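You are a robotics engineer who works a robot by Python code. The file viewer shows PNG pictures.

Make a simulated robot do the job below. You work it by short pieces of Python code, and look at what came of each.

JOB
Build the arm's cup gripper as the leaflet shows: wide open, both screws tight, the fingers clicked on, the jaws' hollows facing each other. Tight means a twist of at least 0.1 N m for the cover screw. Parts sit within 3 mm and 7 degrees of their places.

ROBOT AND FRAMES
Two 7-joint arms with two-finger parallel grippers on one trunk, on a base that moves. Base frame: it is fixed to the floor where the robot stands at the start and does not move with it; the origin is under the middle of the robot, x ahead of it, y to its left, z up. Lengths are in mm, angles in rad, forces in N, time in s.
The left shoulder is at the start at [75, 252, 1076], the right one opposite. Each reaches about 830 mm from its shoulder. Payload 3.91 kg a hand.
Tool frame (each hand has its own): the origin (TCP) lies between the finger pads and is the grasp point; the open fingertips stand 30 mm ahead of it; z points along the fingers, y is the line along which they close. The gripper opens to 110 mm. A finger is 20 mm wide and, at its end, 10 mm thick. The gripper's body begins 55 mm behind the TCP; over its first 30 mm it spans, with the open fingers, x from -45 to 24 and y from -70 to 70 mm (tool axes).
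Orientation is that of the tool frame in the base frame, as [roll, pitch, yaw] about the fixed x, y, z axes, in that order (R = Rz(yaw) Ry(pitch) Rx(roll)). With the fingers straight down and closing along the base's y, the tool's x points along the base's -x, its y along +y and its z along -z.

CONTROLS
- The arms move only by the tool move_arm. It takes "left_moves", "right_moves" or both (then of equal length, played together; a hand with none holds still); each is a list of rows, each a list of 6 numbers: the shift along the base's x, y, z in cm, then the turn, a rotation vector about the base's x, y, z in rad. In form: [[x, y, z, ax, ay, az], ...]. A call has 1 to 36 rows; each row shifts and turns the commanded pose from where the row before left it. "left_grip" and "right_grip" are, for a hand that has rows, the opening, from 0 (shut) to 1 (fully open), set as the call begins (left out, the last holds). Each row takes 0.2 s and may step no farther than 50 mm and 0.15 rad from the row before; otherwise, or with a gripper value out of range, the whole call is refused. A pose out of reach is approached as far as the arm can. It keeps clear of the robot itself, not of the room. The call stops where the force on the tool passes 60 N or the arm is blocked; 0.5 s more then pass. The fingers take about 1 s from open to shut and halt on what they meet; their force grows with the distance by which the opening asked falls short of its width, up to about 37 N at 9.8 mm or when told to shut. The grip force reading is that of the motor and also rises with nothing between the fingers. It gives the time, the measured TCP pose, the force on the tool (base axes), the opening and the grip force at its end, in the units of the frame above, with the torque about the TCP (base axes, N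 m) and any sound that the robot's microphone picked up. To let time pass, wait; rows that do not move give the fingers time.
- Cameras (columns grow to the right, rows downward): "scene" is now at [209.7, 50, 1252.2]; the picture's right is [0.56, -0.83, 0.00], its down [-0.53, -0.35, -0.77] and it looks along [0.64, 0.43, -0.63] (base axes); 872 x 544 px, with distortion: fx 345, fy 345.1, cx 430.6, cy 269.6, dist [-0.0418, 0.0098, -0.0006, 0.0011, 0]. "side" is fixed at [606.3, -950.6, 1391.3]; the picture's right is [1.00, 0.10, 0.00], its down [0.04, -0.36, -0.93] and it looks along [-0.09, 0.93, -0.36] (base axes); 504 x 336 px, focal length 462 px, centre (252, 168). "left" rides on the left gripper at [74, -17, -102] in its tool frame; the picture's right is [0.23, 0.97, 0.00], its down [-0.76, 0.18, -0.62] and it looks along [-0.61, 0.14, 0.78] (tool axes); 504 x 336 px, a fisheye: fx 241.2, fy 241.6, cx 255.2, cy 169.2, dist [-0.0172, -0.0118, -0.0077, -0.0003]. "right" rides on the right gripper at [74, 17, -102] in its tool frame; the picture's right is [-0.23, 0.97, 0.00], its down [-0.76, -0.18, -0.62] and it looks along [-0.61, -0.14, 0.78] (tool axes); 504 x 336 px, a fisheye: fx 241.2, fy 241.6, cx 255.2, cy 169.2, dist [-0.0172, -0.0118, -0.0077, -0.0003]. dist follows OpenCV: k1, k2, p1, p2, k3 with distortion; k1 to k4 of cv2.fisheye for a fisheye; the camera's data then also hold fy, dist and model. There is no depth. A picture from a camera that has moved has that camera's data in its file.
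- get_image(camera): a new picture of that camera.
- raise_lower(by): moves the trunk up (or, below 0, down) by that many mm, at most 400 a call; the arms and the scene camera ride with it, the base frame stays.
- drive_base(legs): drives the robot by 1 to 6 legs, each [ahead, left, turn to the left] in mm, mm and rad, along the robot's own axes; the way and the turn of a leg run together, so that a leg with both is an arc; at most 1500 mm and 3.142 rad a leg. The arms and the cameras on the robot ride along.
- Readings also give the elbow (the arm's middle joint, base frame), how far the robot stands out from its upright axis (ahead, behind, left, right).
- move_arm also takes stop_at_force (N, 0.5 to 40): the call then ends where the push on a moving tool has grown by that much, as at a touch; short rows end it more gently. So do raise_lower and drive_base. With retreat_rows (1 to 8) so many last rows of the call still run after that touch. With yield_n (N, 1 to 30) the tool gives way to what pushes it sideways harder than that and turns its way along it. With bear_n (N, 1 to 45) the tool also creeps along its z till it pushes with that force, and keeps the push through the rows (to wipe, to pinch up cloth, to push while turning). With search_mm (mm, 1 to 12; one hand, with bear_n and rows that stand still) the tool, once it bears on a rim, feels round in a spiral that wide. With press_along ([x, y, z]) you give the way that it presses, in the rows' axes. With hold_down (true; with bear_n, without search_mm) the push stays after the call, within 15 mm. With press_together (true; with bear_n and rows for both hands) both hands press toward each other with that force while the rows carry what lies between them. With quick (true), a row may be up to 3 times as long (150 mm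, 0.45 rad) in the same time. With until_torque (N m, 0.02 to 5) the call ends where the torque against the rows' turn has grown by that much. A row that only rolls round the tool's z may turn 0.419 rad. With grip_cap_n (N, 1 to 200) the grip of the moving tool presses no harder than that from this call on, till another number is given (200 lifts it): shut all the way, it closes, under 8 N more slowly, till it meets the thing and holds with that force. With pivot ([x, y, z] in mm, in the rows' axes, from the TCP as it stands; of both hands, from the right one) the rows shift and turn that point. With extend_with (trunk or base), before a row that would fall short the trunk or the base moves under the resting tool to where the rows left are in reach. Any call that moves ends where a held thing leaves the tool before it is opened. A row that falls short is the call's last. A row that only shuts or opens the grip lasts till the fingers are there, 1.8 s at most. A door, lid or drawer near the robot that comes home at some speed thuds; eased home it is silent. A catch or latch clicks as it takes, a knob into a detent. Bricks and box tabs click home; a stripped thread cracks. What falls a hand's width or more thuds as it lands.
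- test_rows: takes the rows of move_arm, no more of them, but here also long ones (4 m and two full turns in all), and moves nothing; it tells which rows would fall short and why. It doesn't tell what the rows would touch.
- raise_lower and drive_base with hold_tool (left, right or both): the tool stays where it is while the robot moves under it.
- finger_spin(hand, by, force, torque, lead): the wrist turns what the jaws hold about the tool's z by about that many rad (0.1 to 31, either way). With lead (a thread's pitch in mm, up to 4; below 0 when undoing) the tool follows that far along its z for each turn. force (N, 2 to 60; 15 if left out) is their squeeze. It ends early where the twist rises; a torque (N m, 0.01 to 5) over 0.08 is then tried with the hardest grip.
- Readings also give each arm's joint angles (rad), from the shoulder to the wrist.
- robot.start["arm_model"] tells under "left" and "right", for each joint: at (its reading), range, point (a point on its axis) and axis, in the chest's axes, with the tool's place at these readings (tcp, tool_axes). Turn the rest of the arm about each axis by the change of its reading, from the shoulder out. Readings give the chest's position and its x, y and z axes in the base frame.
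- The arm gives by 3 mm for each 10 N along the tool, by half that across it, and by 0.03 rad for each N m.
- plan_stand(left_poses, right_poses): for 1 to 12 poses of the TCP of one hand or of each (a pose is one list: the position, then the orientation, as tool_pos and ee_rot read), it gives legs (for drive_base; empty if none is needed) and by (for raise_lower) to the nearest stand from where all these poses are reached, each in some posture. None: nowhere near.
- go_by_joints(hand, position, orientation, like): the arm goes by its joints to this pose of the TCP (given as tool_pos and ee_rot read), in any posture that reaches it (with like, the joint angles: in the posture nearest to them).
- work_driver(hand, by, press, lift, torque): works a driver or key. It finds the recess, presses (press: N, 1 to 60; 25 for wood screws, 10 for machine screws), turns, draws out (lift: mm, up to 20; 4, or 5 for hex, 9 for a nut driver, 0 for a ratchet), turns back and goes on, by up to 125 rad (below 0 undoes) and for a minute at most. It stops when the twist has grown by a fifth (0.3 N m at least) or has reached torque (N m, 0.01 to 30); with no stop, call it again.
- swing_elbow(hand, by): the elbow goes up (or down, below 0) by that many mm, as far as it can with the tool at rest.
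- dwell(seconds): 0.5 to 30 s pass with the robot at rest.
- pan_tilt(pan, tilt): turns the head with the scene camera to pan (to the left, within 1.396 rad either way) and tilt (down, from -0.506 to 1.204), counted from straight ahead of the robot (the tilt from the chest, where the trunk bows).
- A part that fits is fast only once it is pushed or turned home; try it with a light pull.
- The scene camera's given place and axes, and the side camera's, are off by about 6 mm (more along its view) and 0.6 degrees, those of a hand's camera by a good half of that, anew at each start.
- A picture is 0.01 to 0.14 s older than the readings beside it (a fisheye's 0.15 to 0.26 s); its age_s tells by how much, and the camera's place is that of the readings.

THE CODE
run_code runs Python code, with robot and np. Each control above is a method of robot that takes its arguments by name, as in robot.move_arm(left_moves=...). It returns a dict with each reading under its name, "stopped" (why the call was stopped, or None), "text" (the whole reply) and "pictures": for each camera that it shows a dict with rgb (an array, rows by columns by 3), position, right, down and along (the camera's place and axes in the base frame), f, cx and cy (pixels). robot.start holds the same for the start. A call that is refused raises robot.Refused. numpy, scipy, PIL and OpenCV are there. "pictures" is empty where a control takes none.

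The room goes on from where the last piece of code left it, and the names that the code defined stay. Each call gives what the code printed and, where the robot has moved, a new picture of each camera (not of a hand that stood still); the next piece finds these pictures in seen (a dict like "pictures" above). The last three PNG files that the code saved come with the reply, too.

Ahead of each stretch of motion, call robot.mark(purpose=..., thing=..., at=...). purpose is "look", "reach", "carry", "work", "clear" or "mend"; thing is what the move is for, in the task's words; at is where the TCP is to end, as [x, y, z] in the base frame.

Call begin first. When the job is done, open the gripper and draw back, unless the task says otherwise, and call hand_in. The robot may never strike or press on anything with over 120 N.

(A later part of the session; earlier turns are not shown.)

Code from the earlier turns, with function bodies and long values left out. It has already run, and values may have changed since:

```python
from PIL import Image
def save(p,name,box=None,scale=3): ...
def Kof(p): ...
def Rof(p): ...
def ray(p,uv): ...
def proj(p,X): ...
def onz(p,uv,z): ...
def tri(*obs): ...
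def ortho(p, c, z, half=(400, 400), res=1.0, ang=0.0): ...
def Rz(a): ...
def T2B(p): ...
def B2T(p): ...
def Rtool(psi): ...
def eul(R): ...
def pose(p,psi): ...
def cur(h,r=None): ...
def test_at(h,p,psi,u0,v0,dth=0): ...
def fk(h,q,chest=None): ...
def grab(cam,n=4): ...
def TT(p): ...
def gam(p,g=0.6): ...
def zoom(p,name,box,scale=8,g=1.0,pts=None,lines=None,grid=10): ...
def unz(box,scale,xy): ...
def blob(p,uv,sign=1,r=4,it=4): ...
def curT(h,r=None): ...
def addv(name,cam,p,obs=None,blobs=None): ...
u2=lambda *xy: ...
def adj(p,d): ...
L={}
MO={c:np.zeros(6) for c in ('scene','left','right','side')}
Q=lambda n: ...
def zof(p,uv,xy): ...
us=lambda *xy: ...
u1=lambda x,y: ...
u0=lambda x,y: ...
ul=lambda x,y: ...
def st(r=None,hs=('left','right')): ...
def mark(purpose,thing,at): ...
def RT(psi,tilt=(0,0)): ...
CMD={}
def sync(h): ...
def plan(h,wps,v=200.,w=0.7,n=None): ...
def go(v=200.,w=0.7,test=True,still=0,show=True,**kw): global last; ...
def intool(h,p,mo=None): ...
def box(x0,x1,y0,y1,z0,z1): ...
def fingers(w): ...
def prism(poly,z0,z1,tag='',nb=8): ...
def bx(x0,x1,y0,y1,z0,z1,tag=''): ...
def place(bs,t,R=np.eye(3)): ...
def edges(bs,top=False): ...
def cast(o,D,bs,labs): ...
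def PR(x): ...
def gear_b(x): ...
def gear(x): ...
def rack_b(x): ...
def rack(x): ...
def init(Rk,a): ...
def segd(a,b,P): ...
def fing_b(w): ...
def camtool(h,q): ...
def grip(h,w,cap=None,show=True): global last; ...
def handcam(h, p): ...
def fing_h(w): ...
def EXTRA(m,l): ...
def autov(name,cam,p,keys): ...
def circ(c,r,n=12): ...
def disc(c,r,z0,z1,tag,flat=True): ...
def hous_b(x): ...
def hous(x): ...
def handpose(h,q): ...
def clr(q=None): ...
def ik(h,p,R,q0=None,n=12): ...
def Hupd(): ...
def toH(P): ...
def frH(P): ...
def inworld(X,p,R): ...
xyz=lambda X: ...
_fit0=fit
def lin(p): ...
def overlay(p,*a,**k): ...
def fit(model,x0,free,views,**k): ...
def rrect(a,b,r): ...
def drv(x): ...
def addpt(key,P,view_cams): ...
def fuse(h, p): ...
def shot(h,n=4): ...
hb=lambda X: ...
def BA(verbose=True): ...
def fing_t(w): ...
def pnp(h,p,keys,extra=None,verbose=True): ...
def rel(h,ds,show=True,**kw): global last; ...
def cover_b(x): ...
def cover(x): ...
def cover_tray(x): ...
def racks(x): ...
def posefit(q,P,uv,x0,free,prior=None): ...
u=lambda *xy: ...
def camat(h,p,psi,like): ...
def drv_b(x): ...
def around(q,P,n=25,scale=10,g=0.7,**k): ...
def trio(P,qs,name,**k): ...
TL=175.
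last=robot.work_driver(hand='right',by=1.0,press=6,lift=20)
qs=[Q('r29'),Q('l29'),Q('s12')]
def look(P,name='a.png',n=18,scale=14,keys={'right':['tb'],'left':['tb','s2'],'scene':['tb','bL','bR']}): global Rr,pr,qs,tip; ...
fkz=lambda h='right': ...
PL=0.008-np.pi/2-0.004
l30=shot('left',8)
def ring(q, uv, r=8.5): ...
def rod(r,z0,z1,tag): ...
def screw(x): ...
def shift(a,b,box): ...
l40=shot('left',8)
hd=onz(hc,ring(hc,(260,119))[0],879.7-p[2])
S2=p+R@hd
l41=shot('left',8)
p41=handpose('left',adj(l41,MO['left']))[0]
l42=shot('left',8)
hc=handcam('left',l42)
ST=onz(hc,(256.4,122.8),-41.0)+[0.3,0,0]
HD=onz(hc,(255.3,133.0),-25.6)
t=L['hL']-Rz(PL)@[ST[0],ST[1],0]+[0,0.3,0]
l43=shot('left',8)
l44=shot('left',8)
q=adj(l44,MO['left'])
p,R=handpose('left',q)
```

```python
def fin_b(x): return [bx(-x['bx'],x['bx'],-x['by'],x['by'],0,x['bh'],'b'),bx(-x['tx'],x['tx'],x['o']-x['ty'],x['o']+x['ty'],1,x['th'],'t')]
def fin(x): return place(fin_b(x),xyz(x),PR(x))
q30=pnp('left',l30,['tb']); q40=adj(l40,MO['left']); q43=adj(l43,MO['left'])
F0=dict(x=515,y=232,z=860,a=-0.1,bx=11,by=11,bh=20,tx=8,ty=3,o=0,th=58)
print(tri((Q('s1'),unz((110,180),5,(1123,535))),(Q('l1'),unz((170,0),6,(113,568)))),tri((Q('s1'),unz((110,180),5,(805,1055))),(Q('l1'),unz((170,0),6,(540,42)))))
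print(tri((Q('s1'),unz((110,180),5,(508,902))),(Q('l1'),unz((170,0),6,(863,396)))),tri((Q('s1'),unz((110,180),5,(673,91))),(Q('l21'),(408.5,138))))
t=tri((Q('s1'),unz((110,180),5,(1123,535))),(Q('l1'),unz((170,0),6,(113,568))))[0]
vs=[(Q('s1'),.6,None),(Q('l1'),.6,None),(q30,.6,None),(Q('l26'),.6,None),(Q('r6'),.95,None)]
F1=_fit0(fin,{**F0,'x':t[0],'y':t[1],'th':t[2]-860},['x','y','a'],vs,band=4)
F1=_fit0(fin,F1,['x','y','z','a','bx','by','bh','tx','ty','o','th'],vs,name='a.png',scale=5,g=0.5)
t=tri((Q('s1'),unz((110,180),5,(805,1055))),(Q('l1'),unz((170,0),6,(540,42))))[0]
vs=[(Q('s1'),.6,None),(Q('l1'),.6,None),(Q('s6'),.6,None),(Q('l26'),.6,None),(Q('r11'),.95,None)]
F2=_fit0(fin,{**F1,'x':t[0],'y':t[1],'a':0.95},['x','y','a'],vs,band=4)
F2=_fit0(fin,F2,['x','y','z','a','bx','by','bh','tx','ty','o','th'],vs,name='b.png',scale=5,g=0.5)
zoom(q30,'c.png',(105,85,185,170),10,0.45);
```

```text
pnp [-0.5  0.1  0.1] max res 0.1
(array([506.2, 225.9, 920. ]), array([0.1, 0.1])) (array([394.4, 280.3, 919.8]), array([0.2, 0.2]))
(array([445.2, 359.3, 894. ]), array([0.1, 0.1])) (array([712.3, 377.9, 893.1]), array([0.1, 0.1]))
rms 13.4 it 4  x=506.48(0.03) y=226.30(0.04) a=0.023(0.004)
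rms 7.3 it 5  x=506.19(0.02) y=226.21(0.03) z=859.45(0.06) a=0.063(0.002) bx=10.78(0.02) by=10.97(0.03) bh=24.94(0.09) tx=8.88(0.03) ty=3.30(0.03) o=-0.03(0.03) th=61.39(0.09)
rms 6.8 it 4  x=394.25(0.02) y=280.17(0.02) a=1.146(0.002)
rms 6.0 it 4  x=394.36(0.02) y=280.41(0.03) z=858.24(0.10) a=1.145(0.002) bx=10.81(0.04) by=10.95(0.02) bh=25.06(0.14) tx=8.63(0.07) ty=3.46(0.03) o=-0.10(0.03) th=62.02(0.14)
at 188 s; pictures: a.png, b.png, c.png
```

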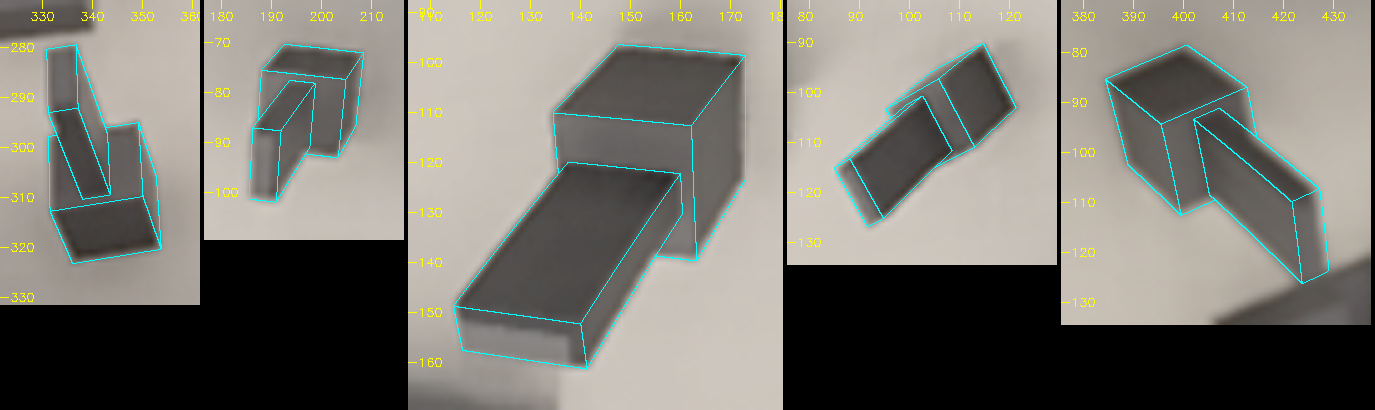

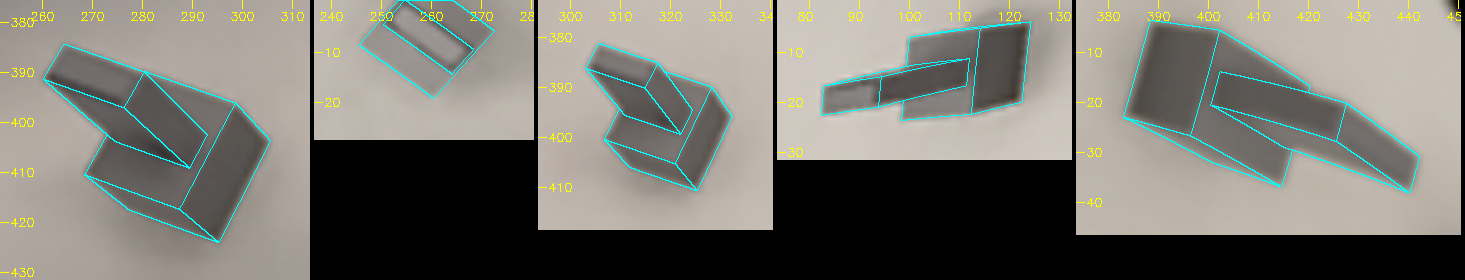

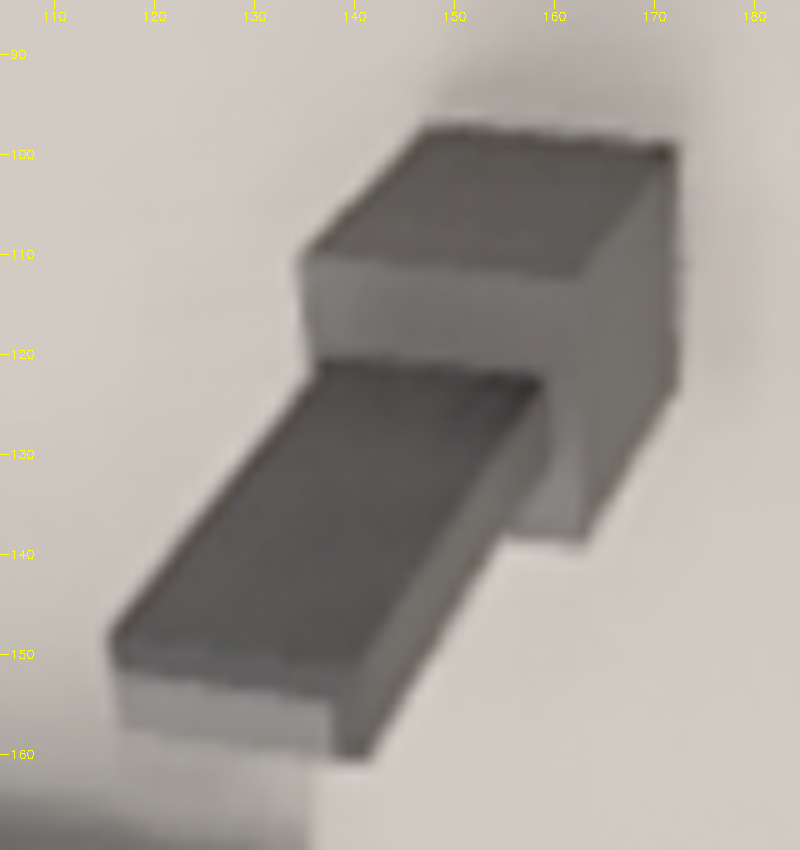

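```python
mark('clear','second cover screw',(490,375,1045))
grip('left',22,show=False)
l45=shot('left',6); zoom(l45,'b.png',(220,90,300,160),8,0.6)
hc=handcam('left',l45)
CMD['left']=(np.array([449.6,157.3,971.2]),CMD['left'][1])
go(left=[((449.8,158,1005),None),((462,230,1040),-1.2),((490,375,1045),-0.4)],v=200)
SR=np.array([451.2,17.8,973.1])+Rz(PL)@onz(hc,(256.5,128.6),-26.0); print('SR',SR)
CMD['right']=(handpose('right',pnp('right',shot('right'),['bR']))[0],CMD['right'][1])
mark('carry','electric screwdriver',(SR[0],SR[1],952+TL))
go(right=[((452,-10,1160),None),((SR[0],SR[1],1152),None),((SR[0],SR[1],953+TL),None)],v=150,still=2)
look(SR,keys={'right':['bL','bR'],'left':['bL','bR','tb'],'scene':['tb','bL','bR']})
```

```text
left p [ 488.2  375.5 1047.4] rpy [ 0.003 -0.003 -0.396] F [0.1 0.5 0.5] T [ 0.   -0.01  0.01] w 21.8 gf 0.0 elb [ 336.  643. 1222.] q [2.051, 0.843, -1.581, 2.012, 1.676, -1.606, 0.757]
  > left joints allow a turn about the tool's z of: [3.665, -2.269]
SR [450.963  18.684 947.1  ]
pnp [ 0.3  0.1 -0.1] max res 0.2
right p [ 451.7   17.1 1127.2] rpy [-0.005  0.     0.386] F [-0.2 -0.1 -3.4] T [0. 0. 0.] w 42.2 gf 36.6 elb [ 360. -276. 1303.] q [2.354, 0.691, -1.658, 2.058, -1.199, 1.585, -2.154]
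  > left_mean force: [-0.03, 0.24, -0.08]
  > right_mean force: [-0.31, 0.63, -3.27]
  > right joints allow a turn about the tool's z of: [5.411, -0.873]
hand [ 450.718   17.872 1127.751] tip [450.952  17.3   952.752] fk [ 451.106   16.067 1128.551]
at 194 s; pictures: scene, right, left, side, b.png, a.png
```

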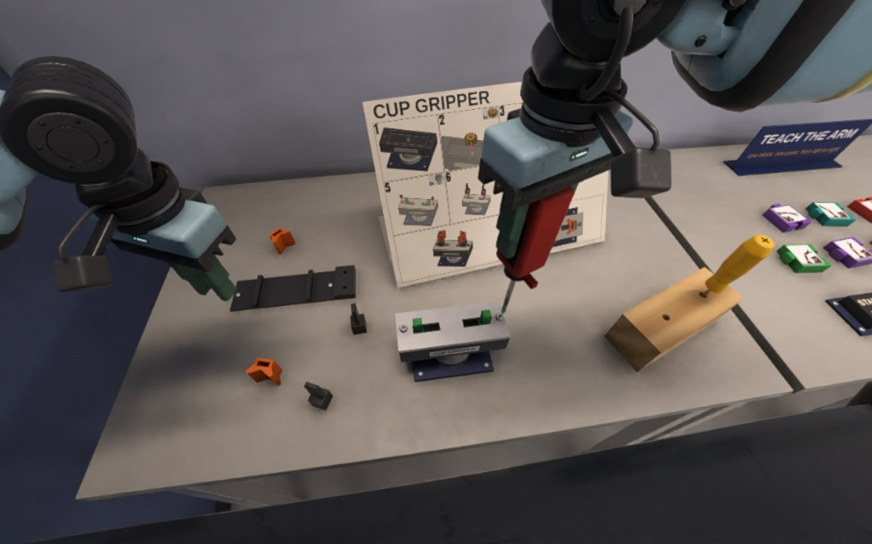

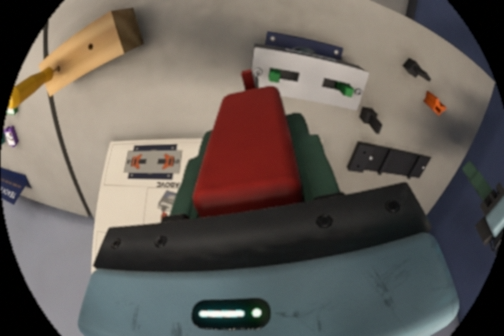

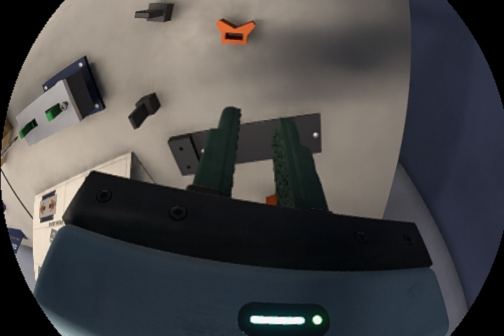

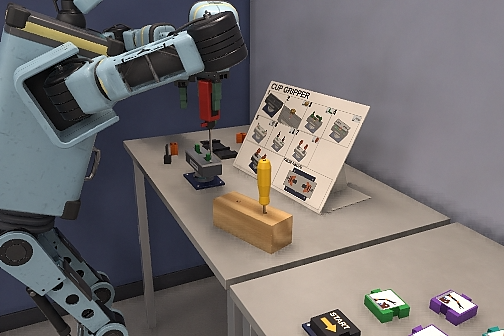

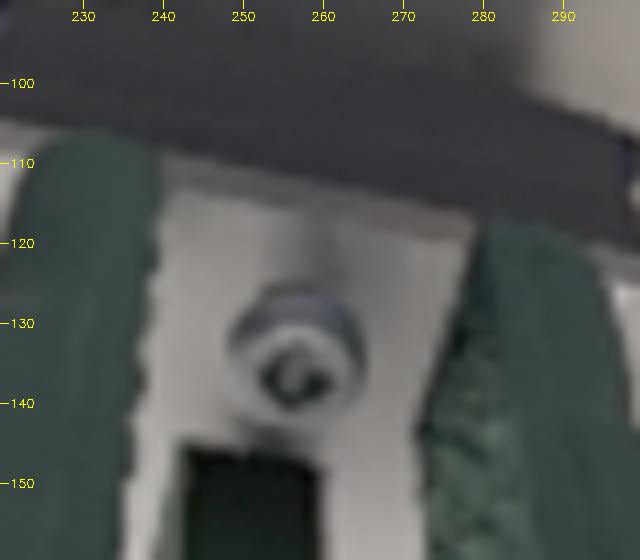

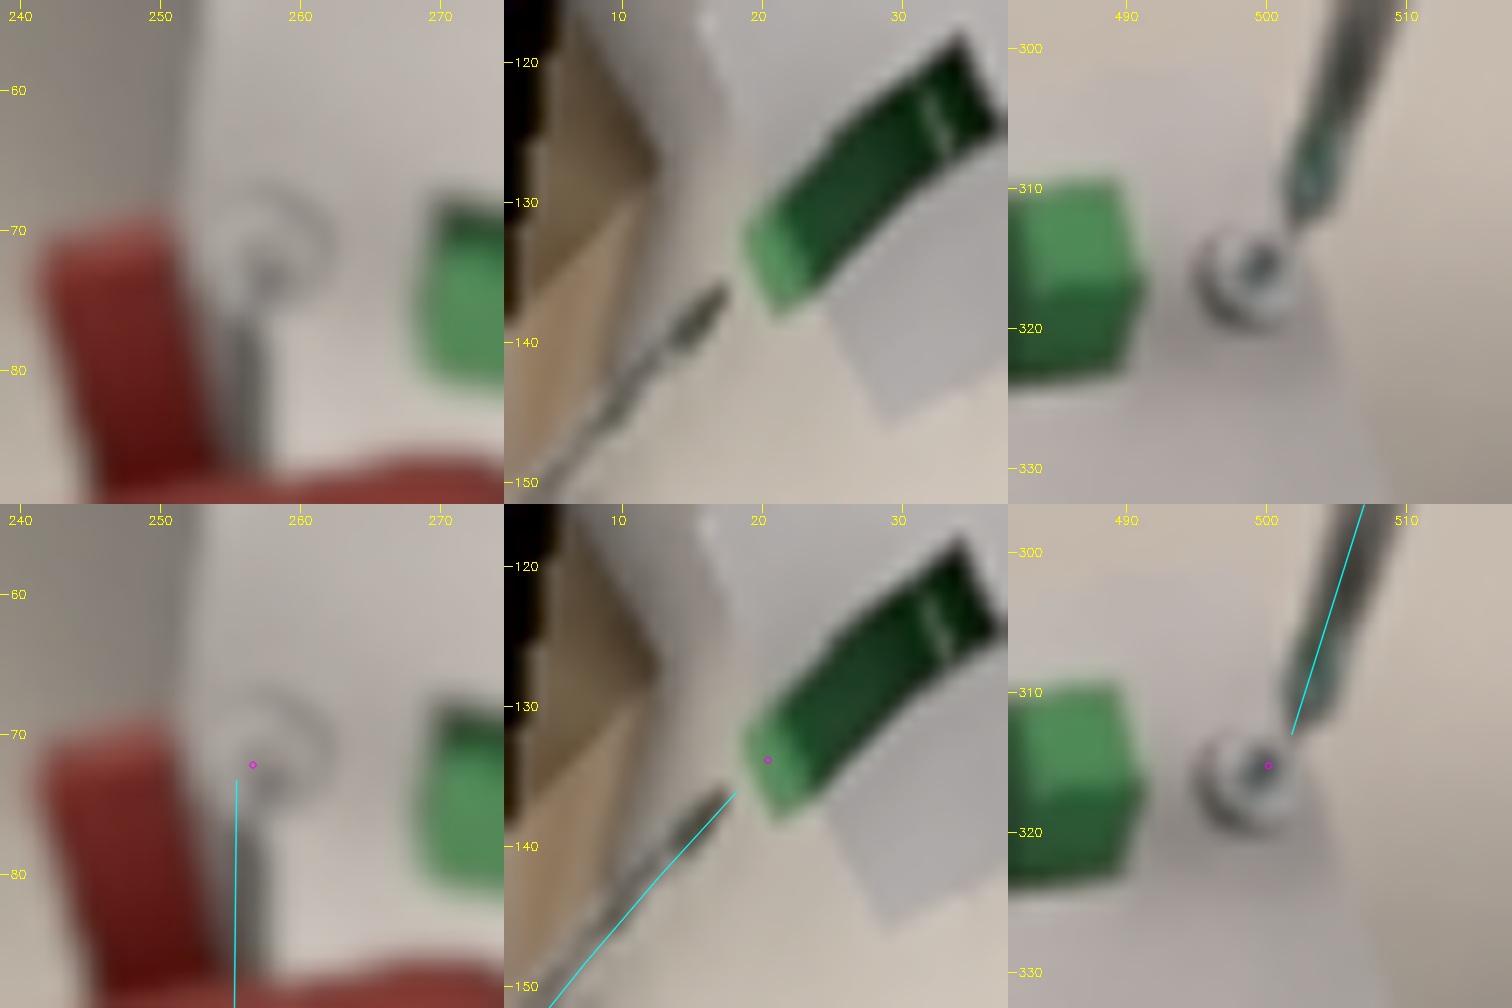

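```python
SL=np.array([449.8,157.4,971.5])+Rz(PL)@onz(hc,(256.3,136.4),-24.5); print('SL',SL)
SR=np.array([451.0,19.5,947.1])
rel('right',[(0,1.2,-1.5,0.003,0,0),(0,0,0),(0,0,0)])
K2={'right':['bL','bR'],'left':['bL','bR'],'scene':['tb','bL','bR']}
look(SR,keys=K2)
```

```text
SL [450.497 153.833 947.   ]
right p [ 451.    20.1 1125.1] rpy [-0.003 -0.001  0.386] F [ 0.1 -0.1 -2.1] T [-0.01 -0.    0.01] w 42.2 gf 36.0 elb [ 362. -277. 1306.] q [2.349, 0.684, -1.66, 2.056, -1.204, 1.58, -2.15]
  > left_mean force: [-0.19, -0.53, 0.42]
  > right_mean force: [-0.56, 0.39, -3.35]
  > right joints allow a turn about the tool's z of: [5.411, -0.873]
hand [ 451.05    20.117 1125.216] tip [451.317  19.709 950.217] fk [ 451.757   18.347 1126.133]
at 194 s; pictures: scene, side, a.png
```

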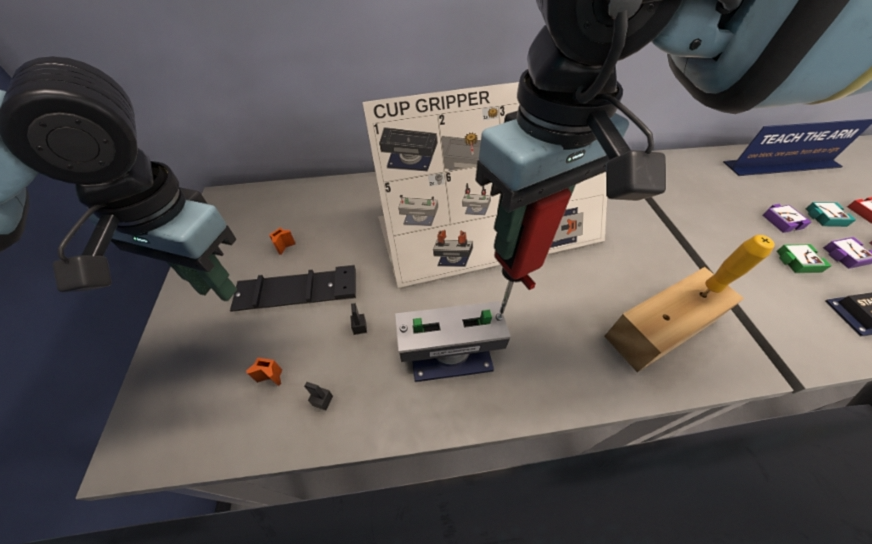

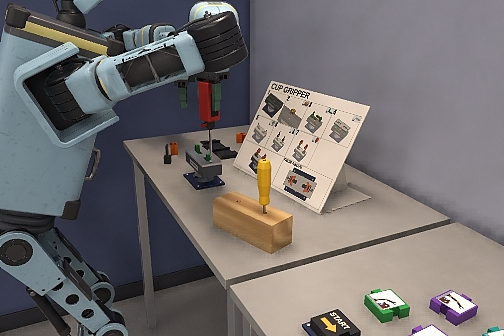

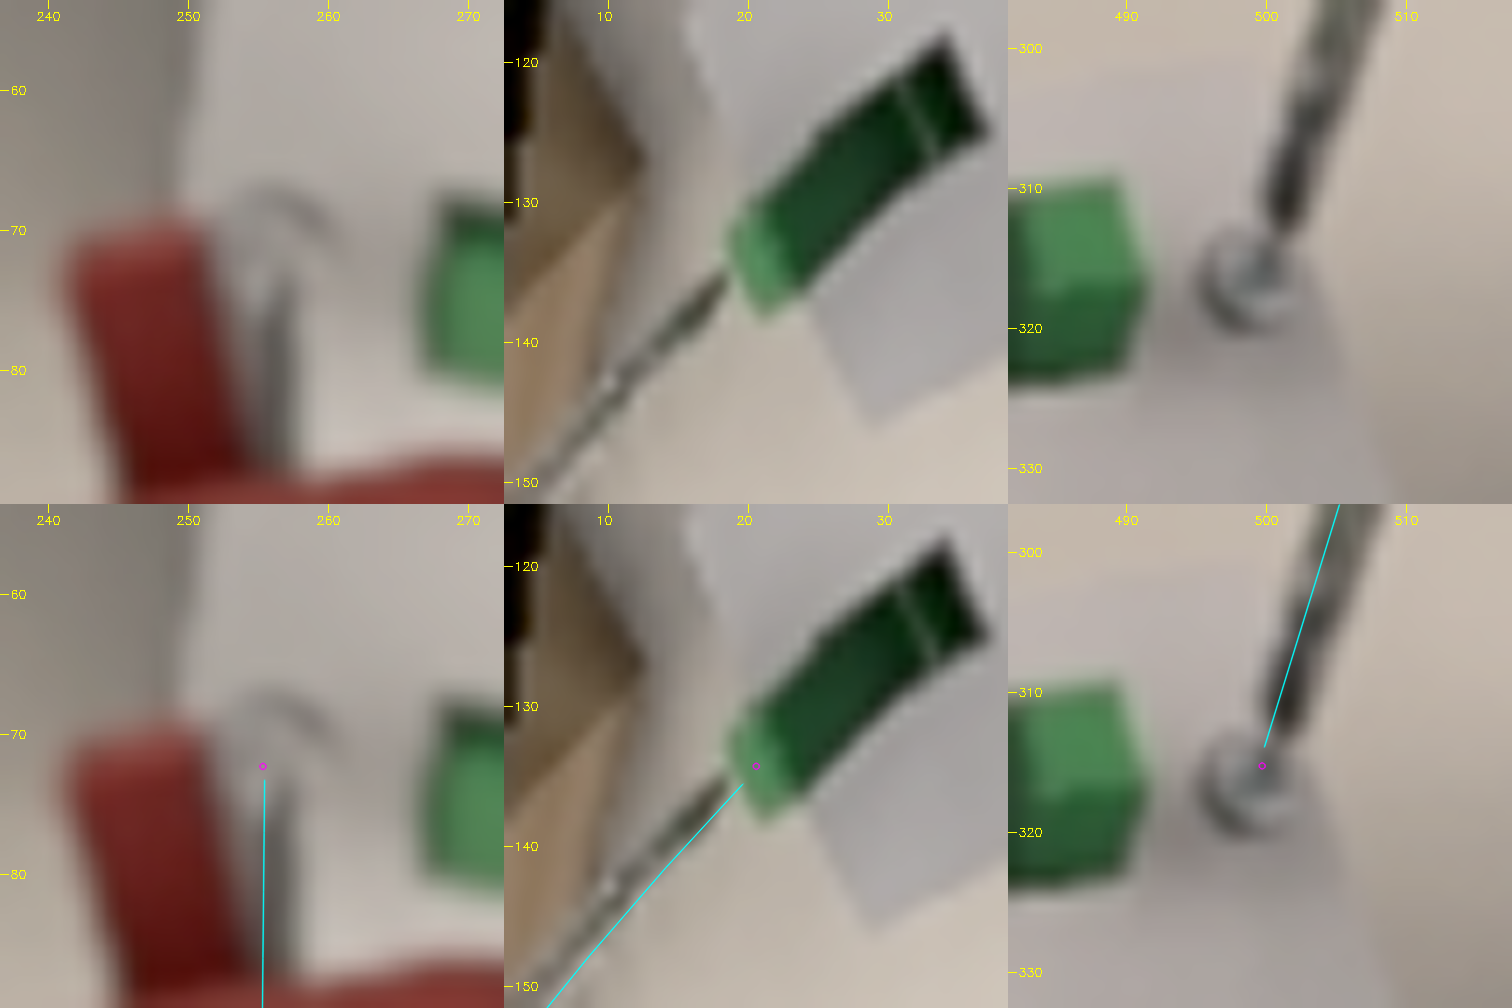

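```python
mark('work','first cover screw',(451,20,1113))
t0=last['time_s']
last=robot.work_driver(hand='right',by=100,press=12,lift=6,torque=0.3); st(last,['right']); print(last['time_s']-t0)
look(L['hR']+[0,0,9],keys=K2)
zoom(shot('side',8),'b.png',(180,140,230,175),20,0.8);
```

```text
STOPPED: the twist has grown
right p [ 452.    19.5 1114.7] rpy [-0.001 -0.002  0.411] F [-1.4 -0.6 -7. ] T [ 0.02 -0.    0.07] w 41.9 gf 35.1 elb [ 368. -276. 1294.] q [2.311, 0.686, -1.651, 2.066, -1.237, 1.574, -2.166]
  > heard: click
  > turned: 0.0
  > stopped: the twist has grown
21.599999999999994
hand [ 451.77    20.556 1114.207] tip [452.062  20.781 939.208] fk [ 452.46    19.665 1115.181]
at 216 s; pictures: scene, right, side, a.png, b.png
```

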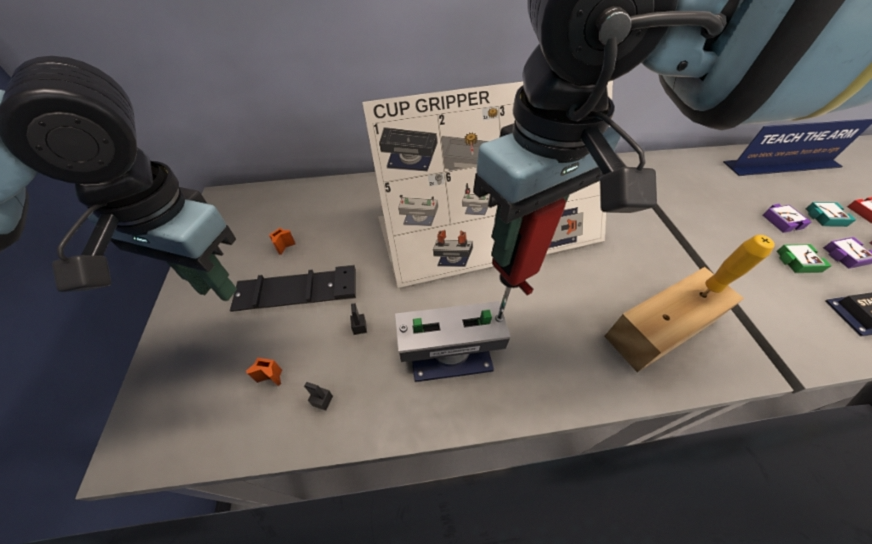

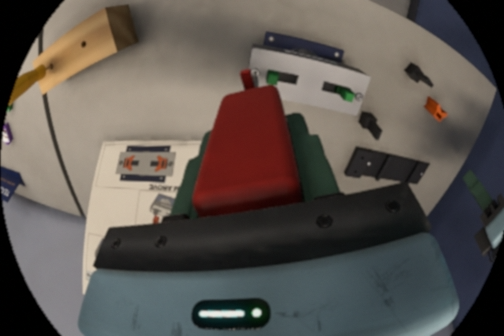

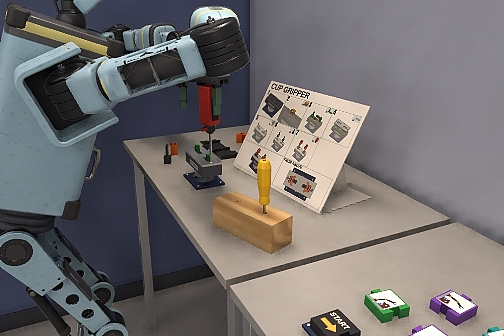

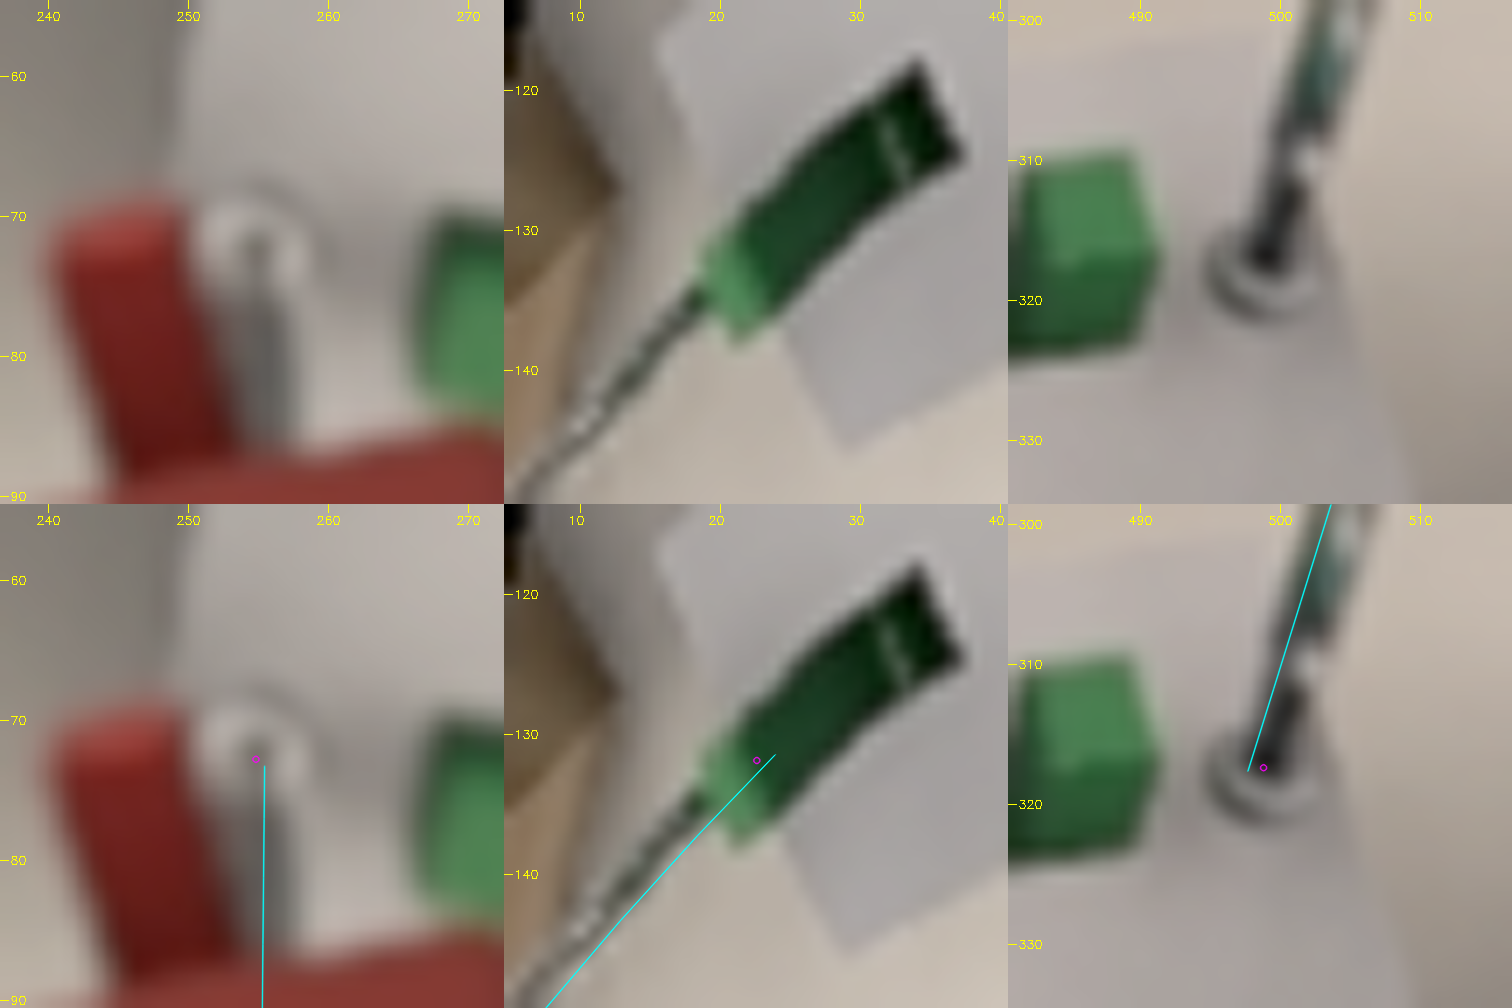

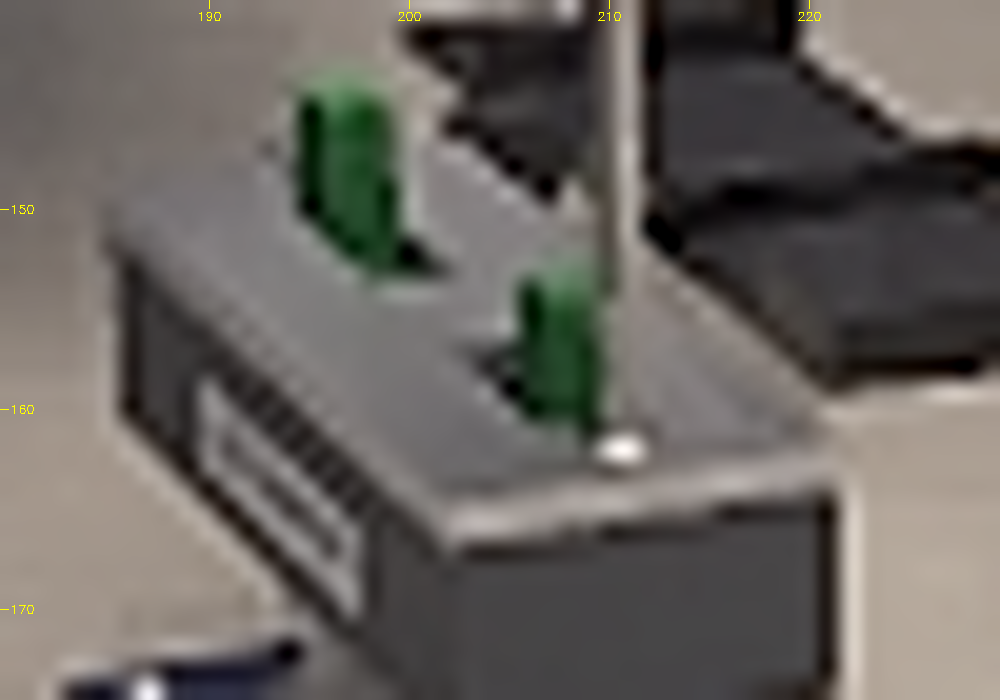

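```python
CMD['right']=(np.array([451.8,20.1,1115.5]),RT(0.41,(-0.001,-0.002)))
mark('carry','electric screwdriver',(450.5,154,952+TL))
SL=np.array([450.3,153.8,947.])
go(right=[((451.8,20.1,1140),None),((451,87,1163),RT(0.39)),((450.5,154.3,1152),None),((450.5,154.3,952+TL),None)],v=130,still=2)
look(SL,keys=K2)
zoom(qs[2],'b.png',(385,295,520,355),9,0.8,pts=[L['hR']+[0,0,9],L['hL']+[0,0,14.4]]);
```

```text
right p [ 449.5  154.8 1127. ] rpy [-0.002 -0.004  0.391] F [ 0.6  0.8 -3. ] T [-0.01 -0.02 -0.02] w 41.9 gf 35.6 elb [ 413. -151. 1319.] q [2.314, 0.281, -1.632, 1.82, -1.199, 1.527, -1.997]
  > left_mean force: [-0.03, -0.01, -0.3]
  > right_mean force: [0.35, 0.06, -3.07]
  > right joints allow a turn about the tool's z of: [4.014, -1.047]
hand [ 449.841  155.326 1126.847] tip [450.51  155.422 951.848] fk [ 449.687  154.419 1126.918]
at 218 s; pictures: scene, right, side, a.png, b.png
```

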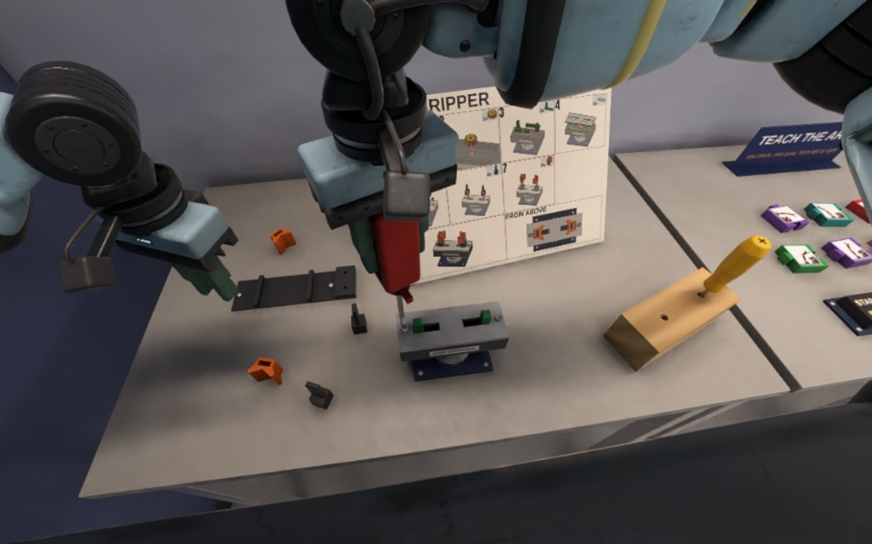

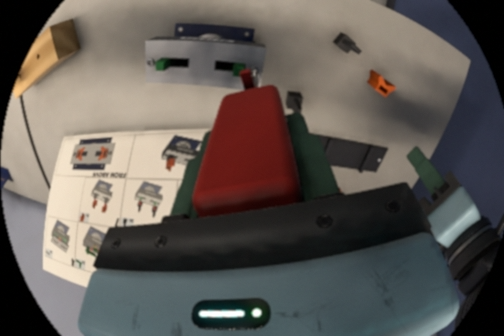

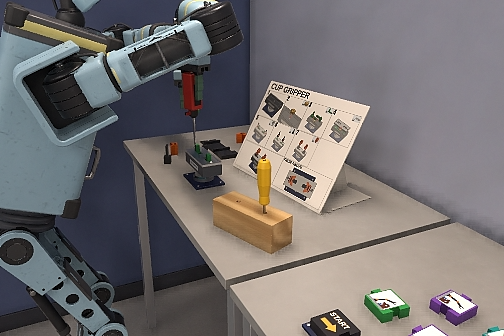

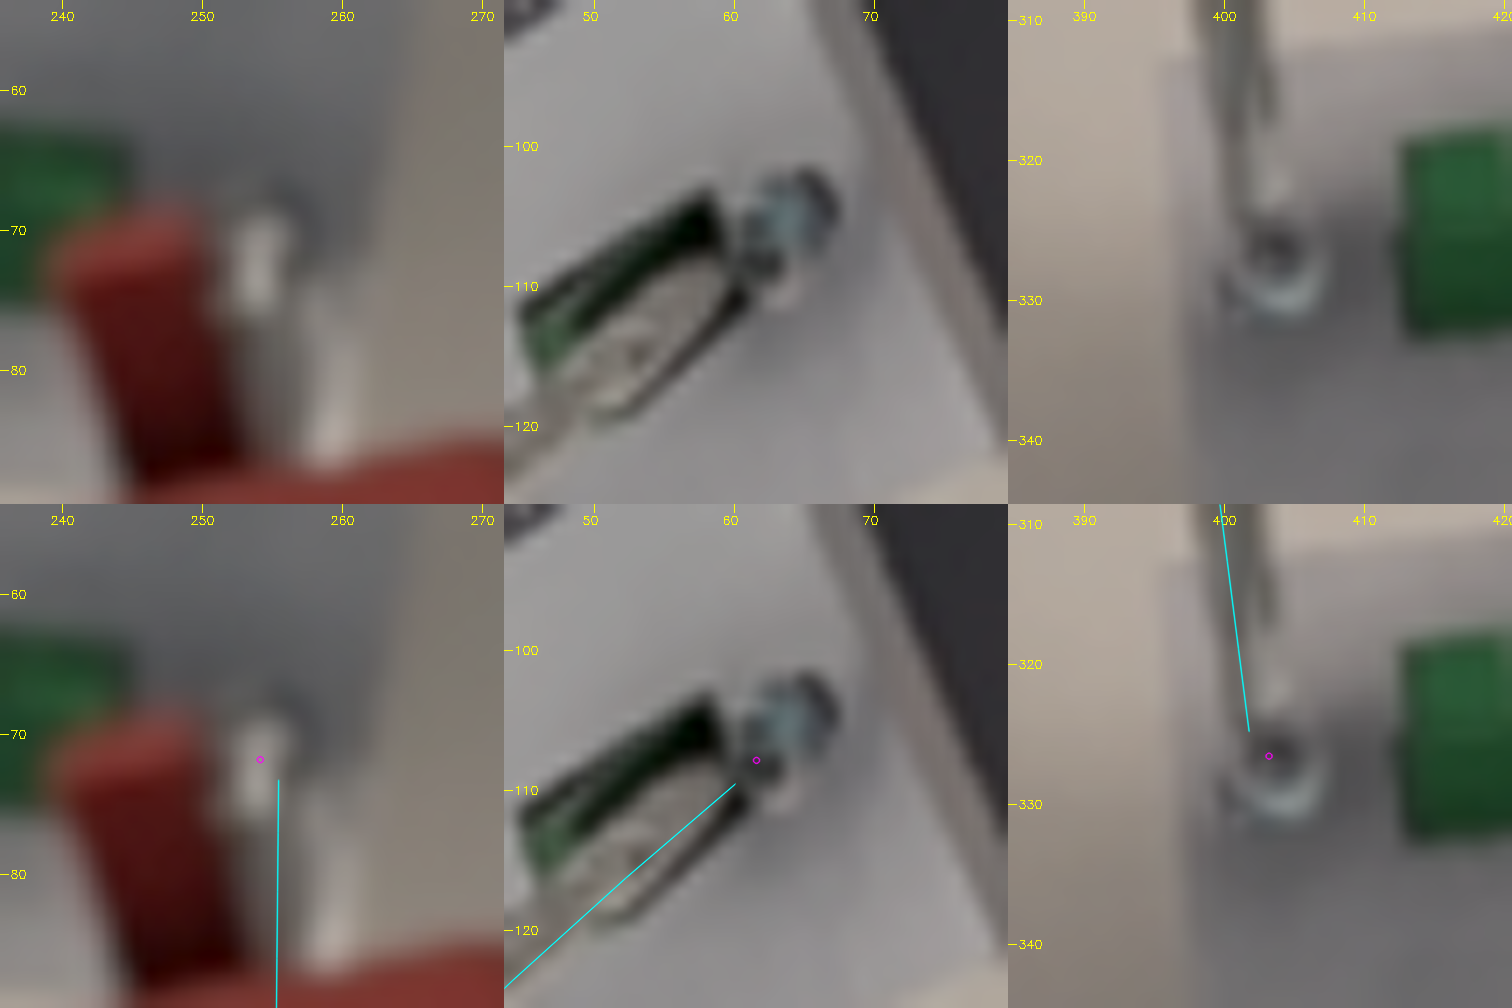

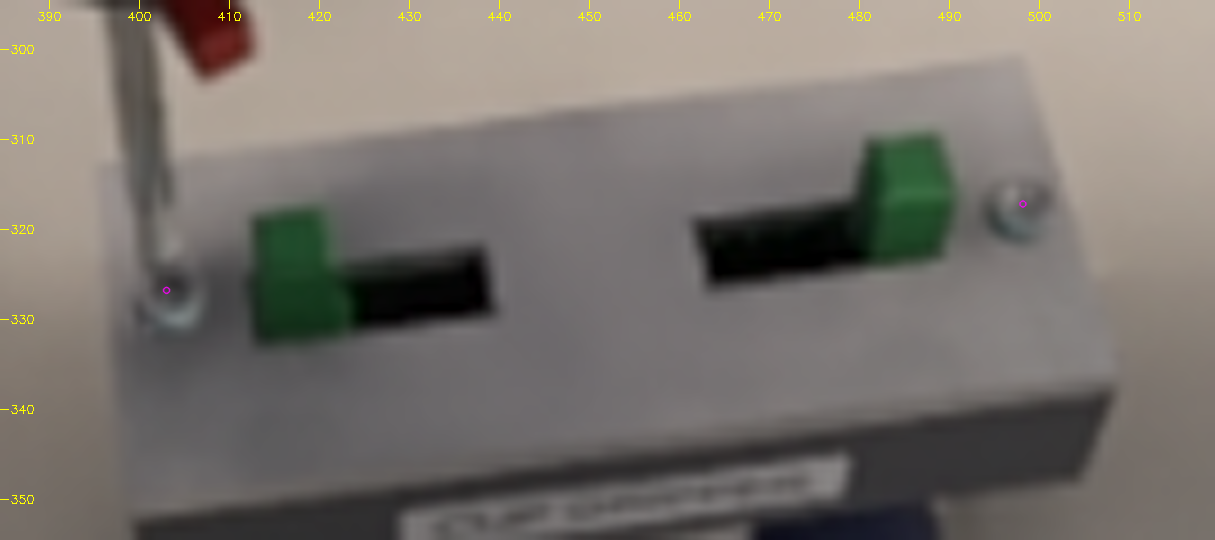

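```python
rel('right',[(0,-1.1,-1.0)])
mark('work','second cover screw',(450,154,1113))
t0=last['time_s']
last=robot.work_driver(hand='right',by=100,press=12,lift=6,torque=0.3); st(last,['right']); print(last['time_s']-t0)
look(L['hL']+[0,0,9],keys=K2)
```

```text
right p [ 449.6  152.6 1126.7] rpy [-0.002 -0.004  0.391] F [ 0.1 -0.9 -2.7] T [-0.01  0.01 -0.07] w 41.9 gf 35.1 elb [ 412. -154. 1317.] q [2.313, 0.284, -1.634, 1.824, -1.201, 1.527, -1.997]
  > right joints allow a turn about the tool's z of: [4.014, -1.047]
STOPPED: the twist has grown
right p [ 448.8  155.4 1113.7] rpy [-0.008 -0.006  0.413] F [ 0.3  1.  -4. ] T [0.01 0.06 0.12] w 41.9 gf 35.5 elb [ 415. -151. 1308.] q [2.285, 0.281, -1.635, 1.838, -1.236, 1.522, -2.002]
  > heard: click
  > turned: 0.0
  > stopped: the twist has grown
19.200000000000017
hand [ 449.483  155.538 1113.928] tip [451.246 154.794 938.938] fk [ 449.364  153.897 1113.951]
at 238 s; pictures: scene, right, side, a.png
```

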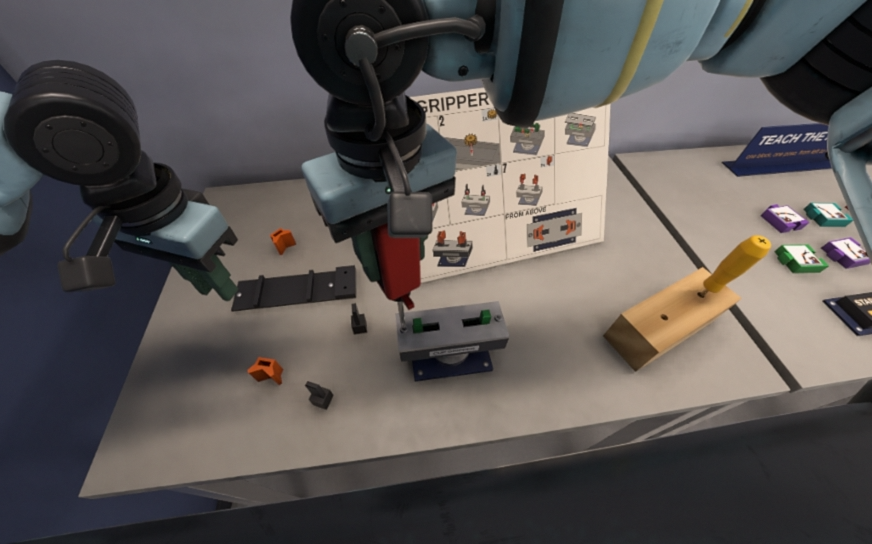

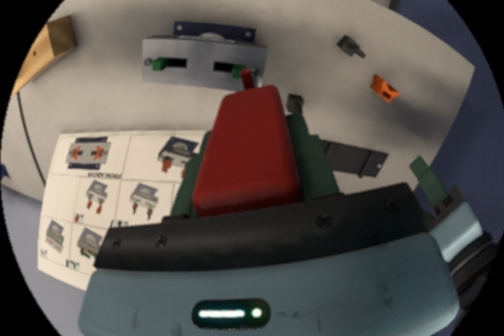

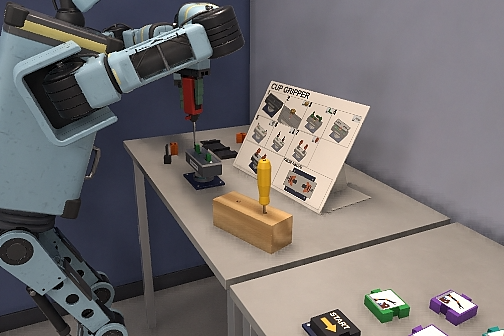

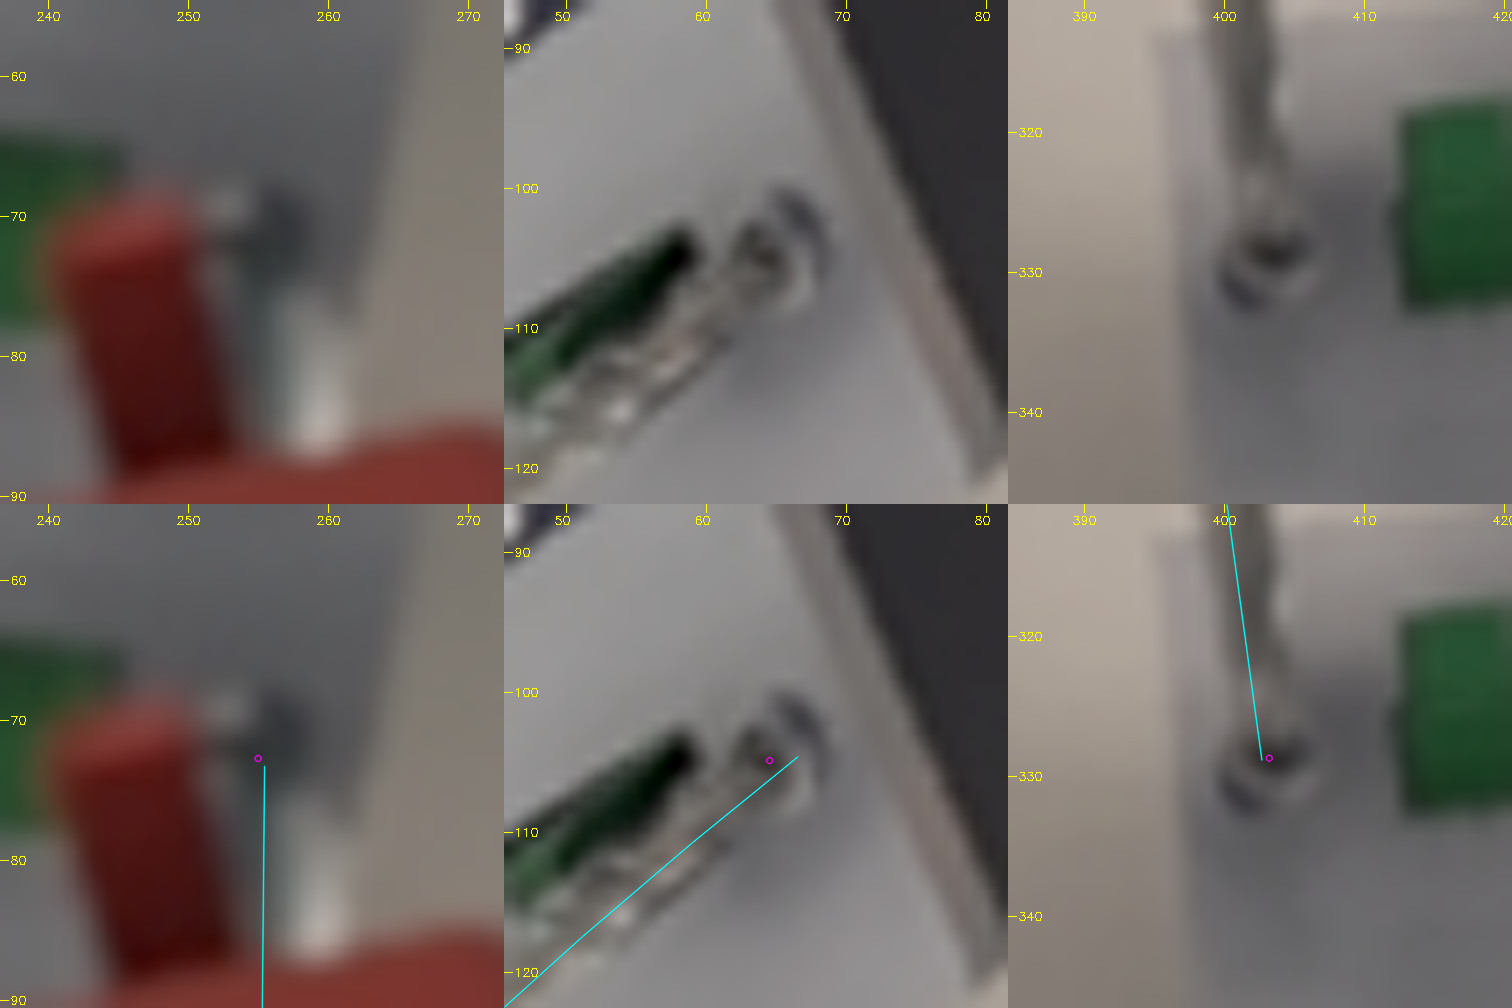

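```python
TIP=np.r_[(Rz(-0.41)@[-1.1,-0.8,0])[:2],-TL]
CMD['right']=(np.array([449.3,155.2,1114.]),RT(0.412,(-0.006,-0.008)))
DH=L['dhole']; t=DH-Rz(0.39)@TIP
mark('carry','electric screwdriver',(t[0],t[1],1039))
go(right=[((449.3,155.2,1140),None),((446,90,1168),RT(0.39)),((430,-190,1160),None),((t[0],t[1],1142),None),((t[0],t[1],t[2]+9),None)],v=190,still=2); clr()
r46=shot('right',8); s46=shot('scene',8)
qs=[pnp('right',r46,['bR']),pnp('scene',s46,['tb','bL','bR'])]
pr,Rr=handpose('right',qs[0]); tip=pr+Rr@TIP; print(pr,tip,DH,fkz())
Image.fromarray(np.vstack([np.hstack([around(q,DH,n=18,scale=14,g=0.9,**k) for q in qs]) for k in ({},dict(pts=[DH],lines=[(tip,pr)]))])).save('a.png')
zoom(qs[1],'b.png',(385,295,520,355),9,0.9,pts=[L['hR']+[0,0,9],L['hL']+[0,0,9]]);
```

```text
right p [ 425.1 -227.2 1115. ] rpy [-0.004 -0.004  0.391] F [ 0.7  0.2 -2.1] T [-0.01 -0.03  0.01] w 41.9 gf 35.2 elb [ 192. -410. 1226.] q [2.283, 1.4, -1.607, 2.131, -1.347, 1.805, -2.759]
  > left_mean force: [-0.13, -0.03, 0.13]
  > right_mean force: [-0.03, -0.41, -3.47]
  > right joints allow a turn about the tool's z of: [5.76, -0.175]
swivel -7 deg axis to red 209 yellow 242
pnp [-0.  0.  0.] max res 0.0
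pnp [ 0.  -0.1  0. ] max res 0.2
[ 424.971 -227.093 1114.607] [ 424.535 -227.911  939.604] [ 425.836 -228.243  928.571] [ 424.37 -228.55 1113.45]
at 241 s; pictures: scene, right, side, a.png, b.png
```

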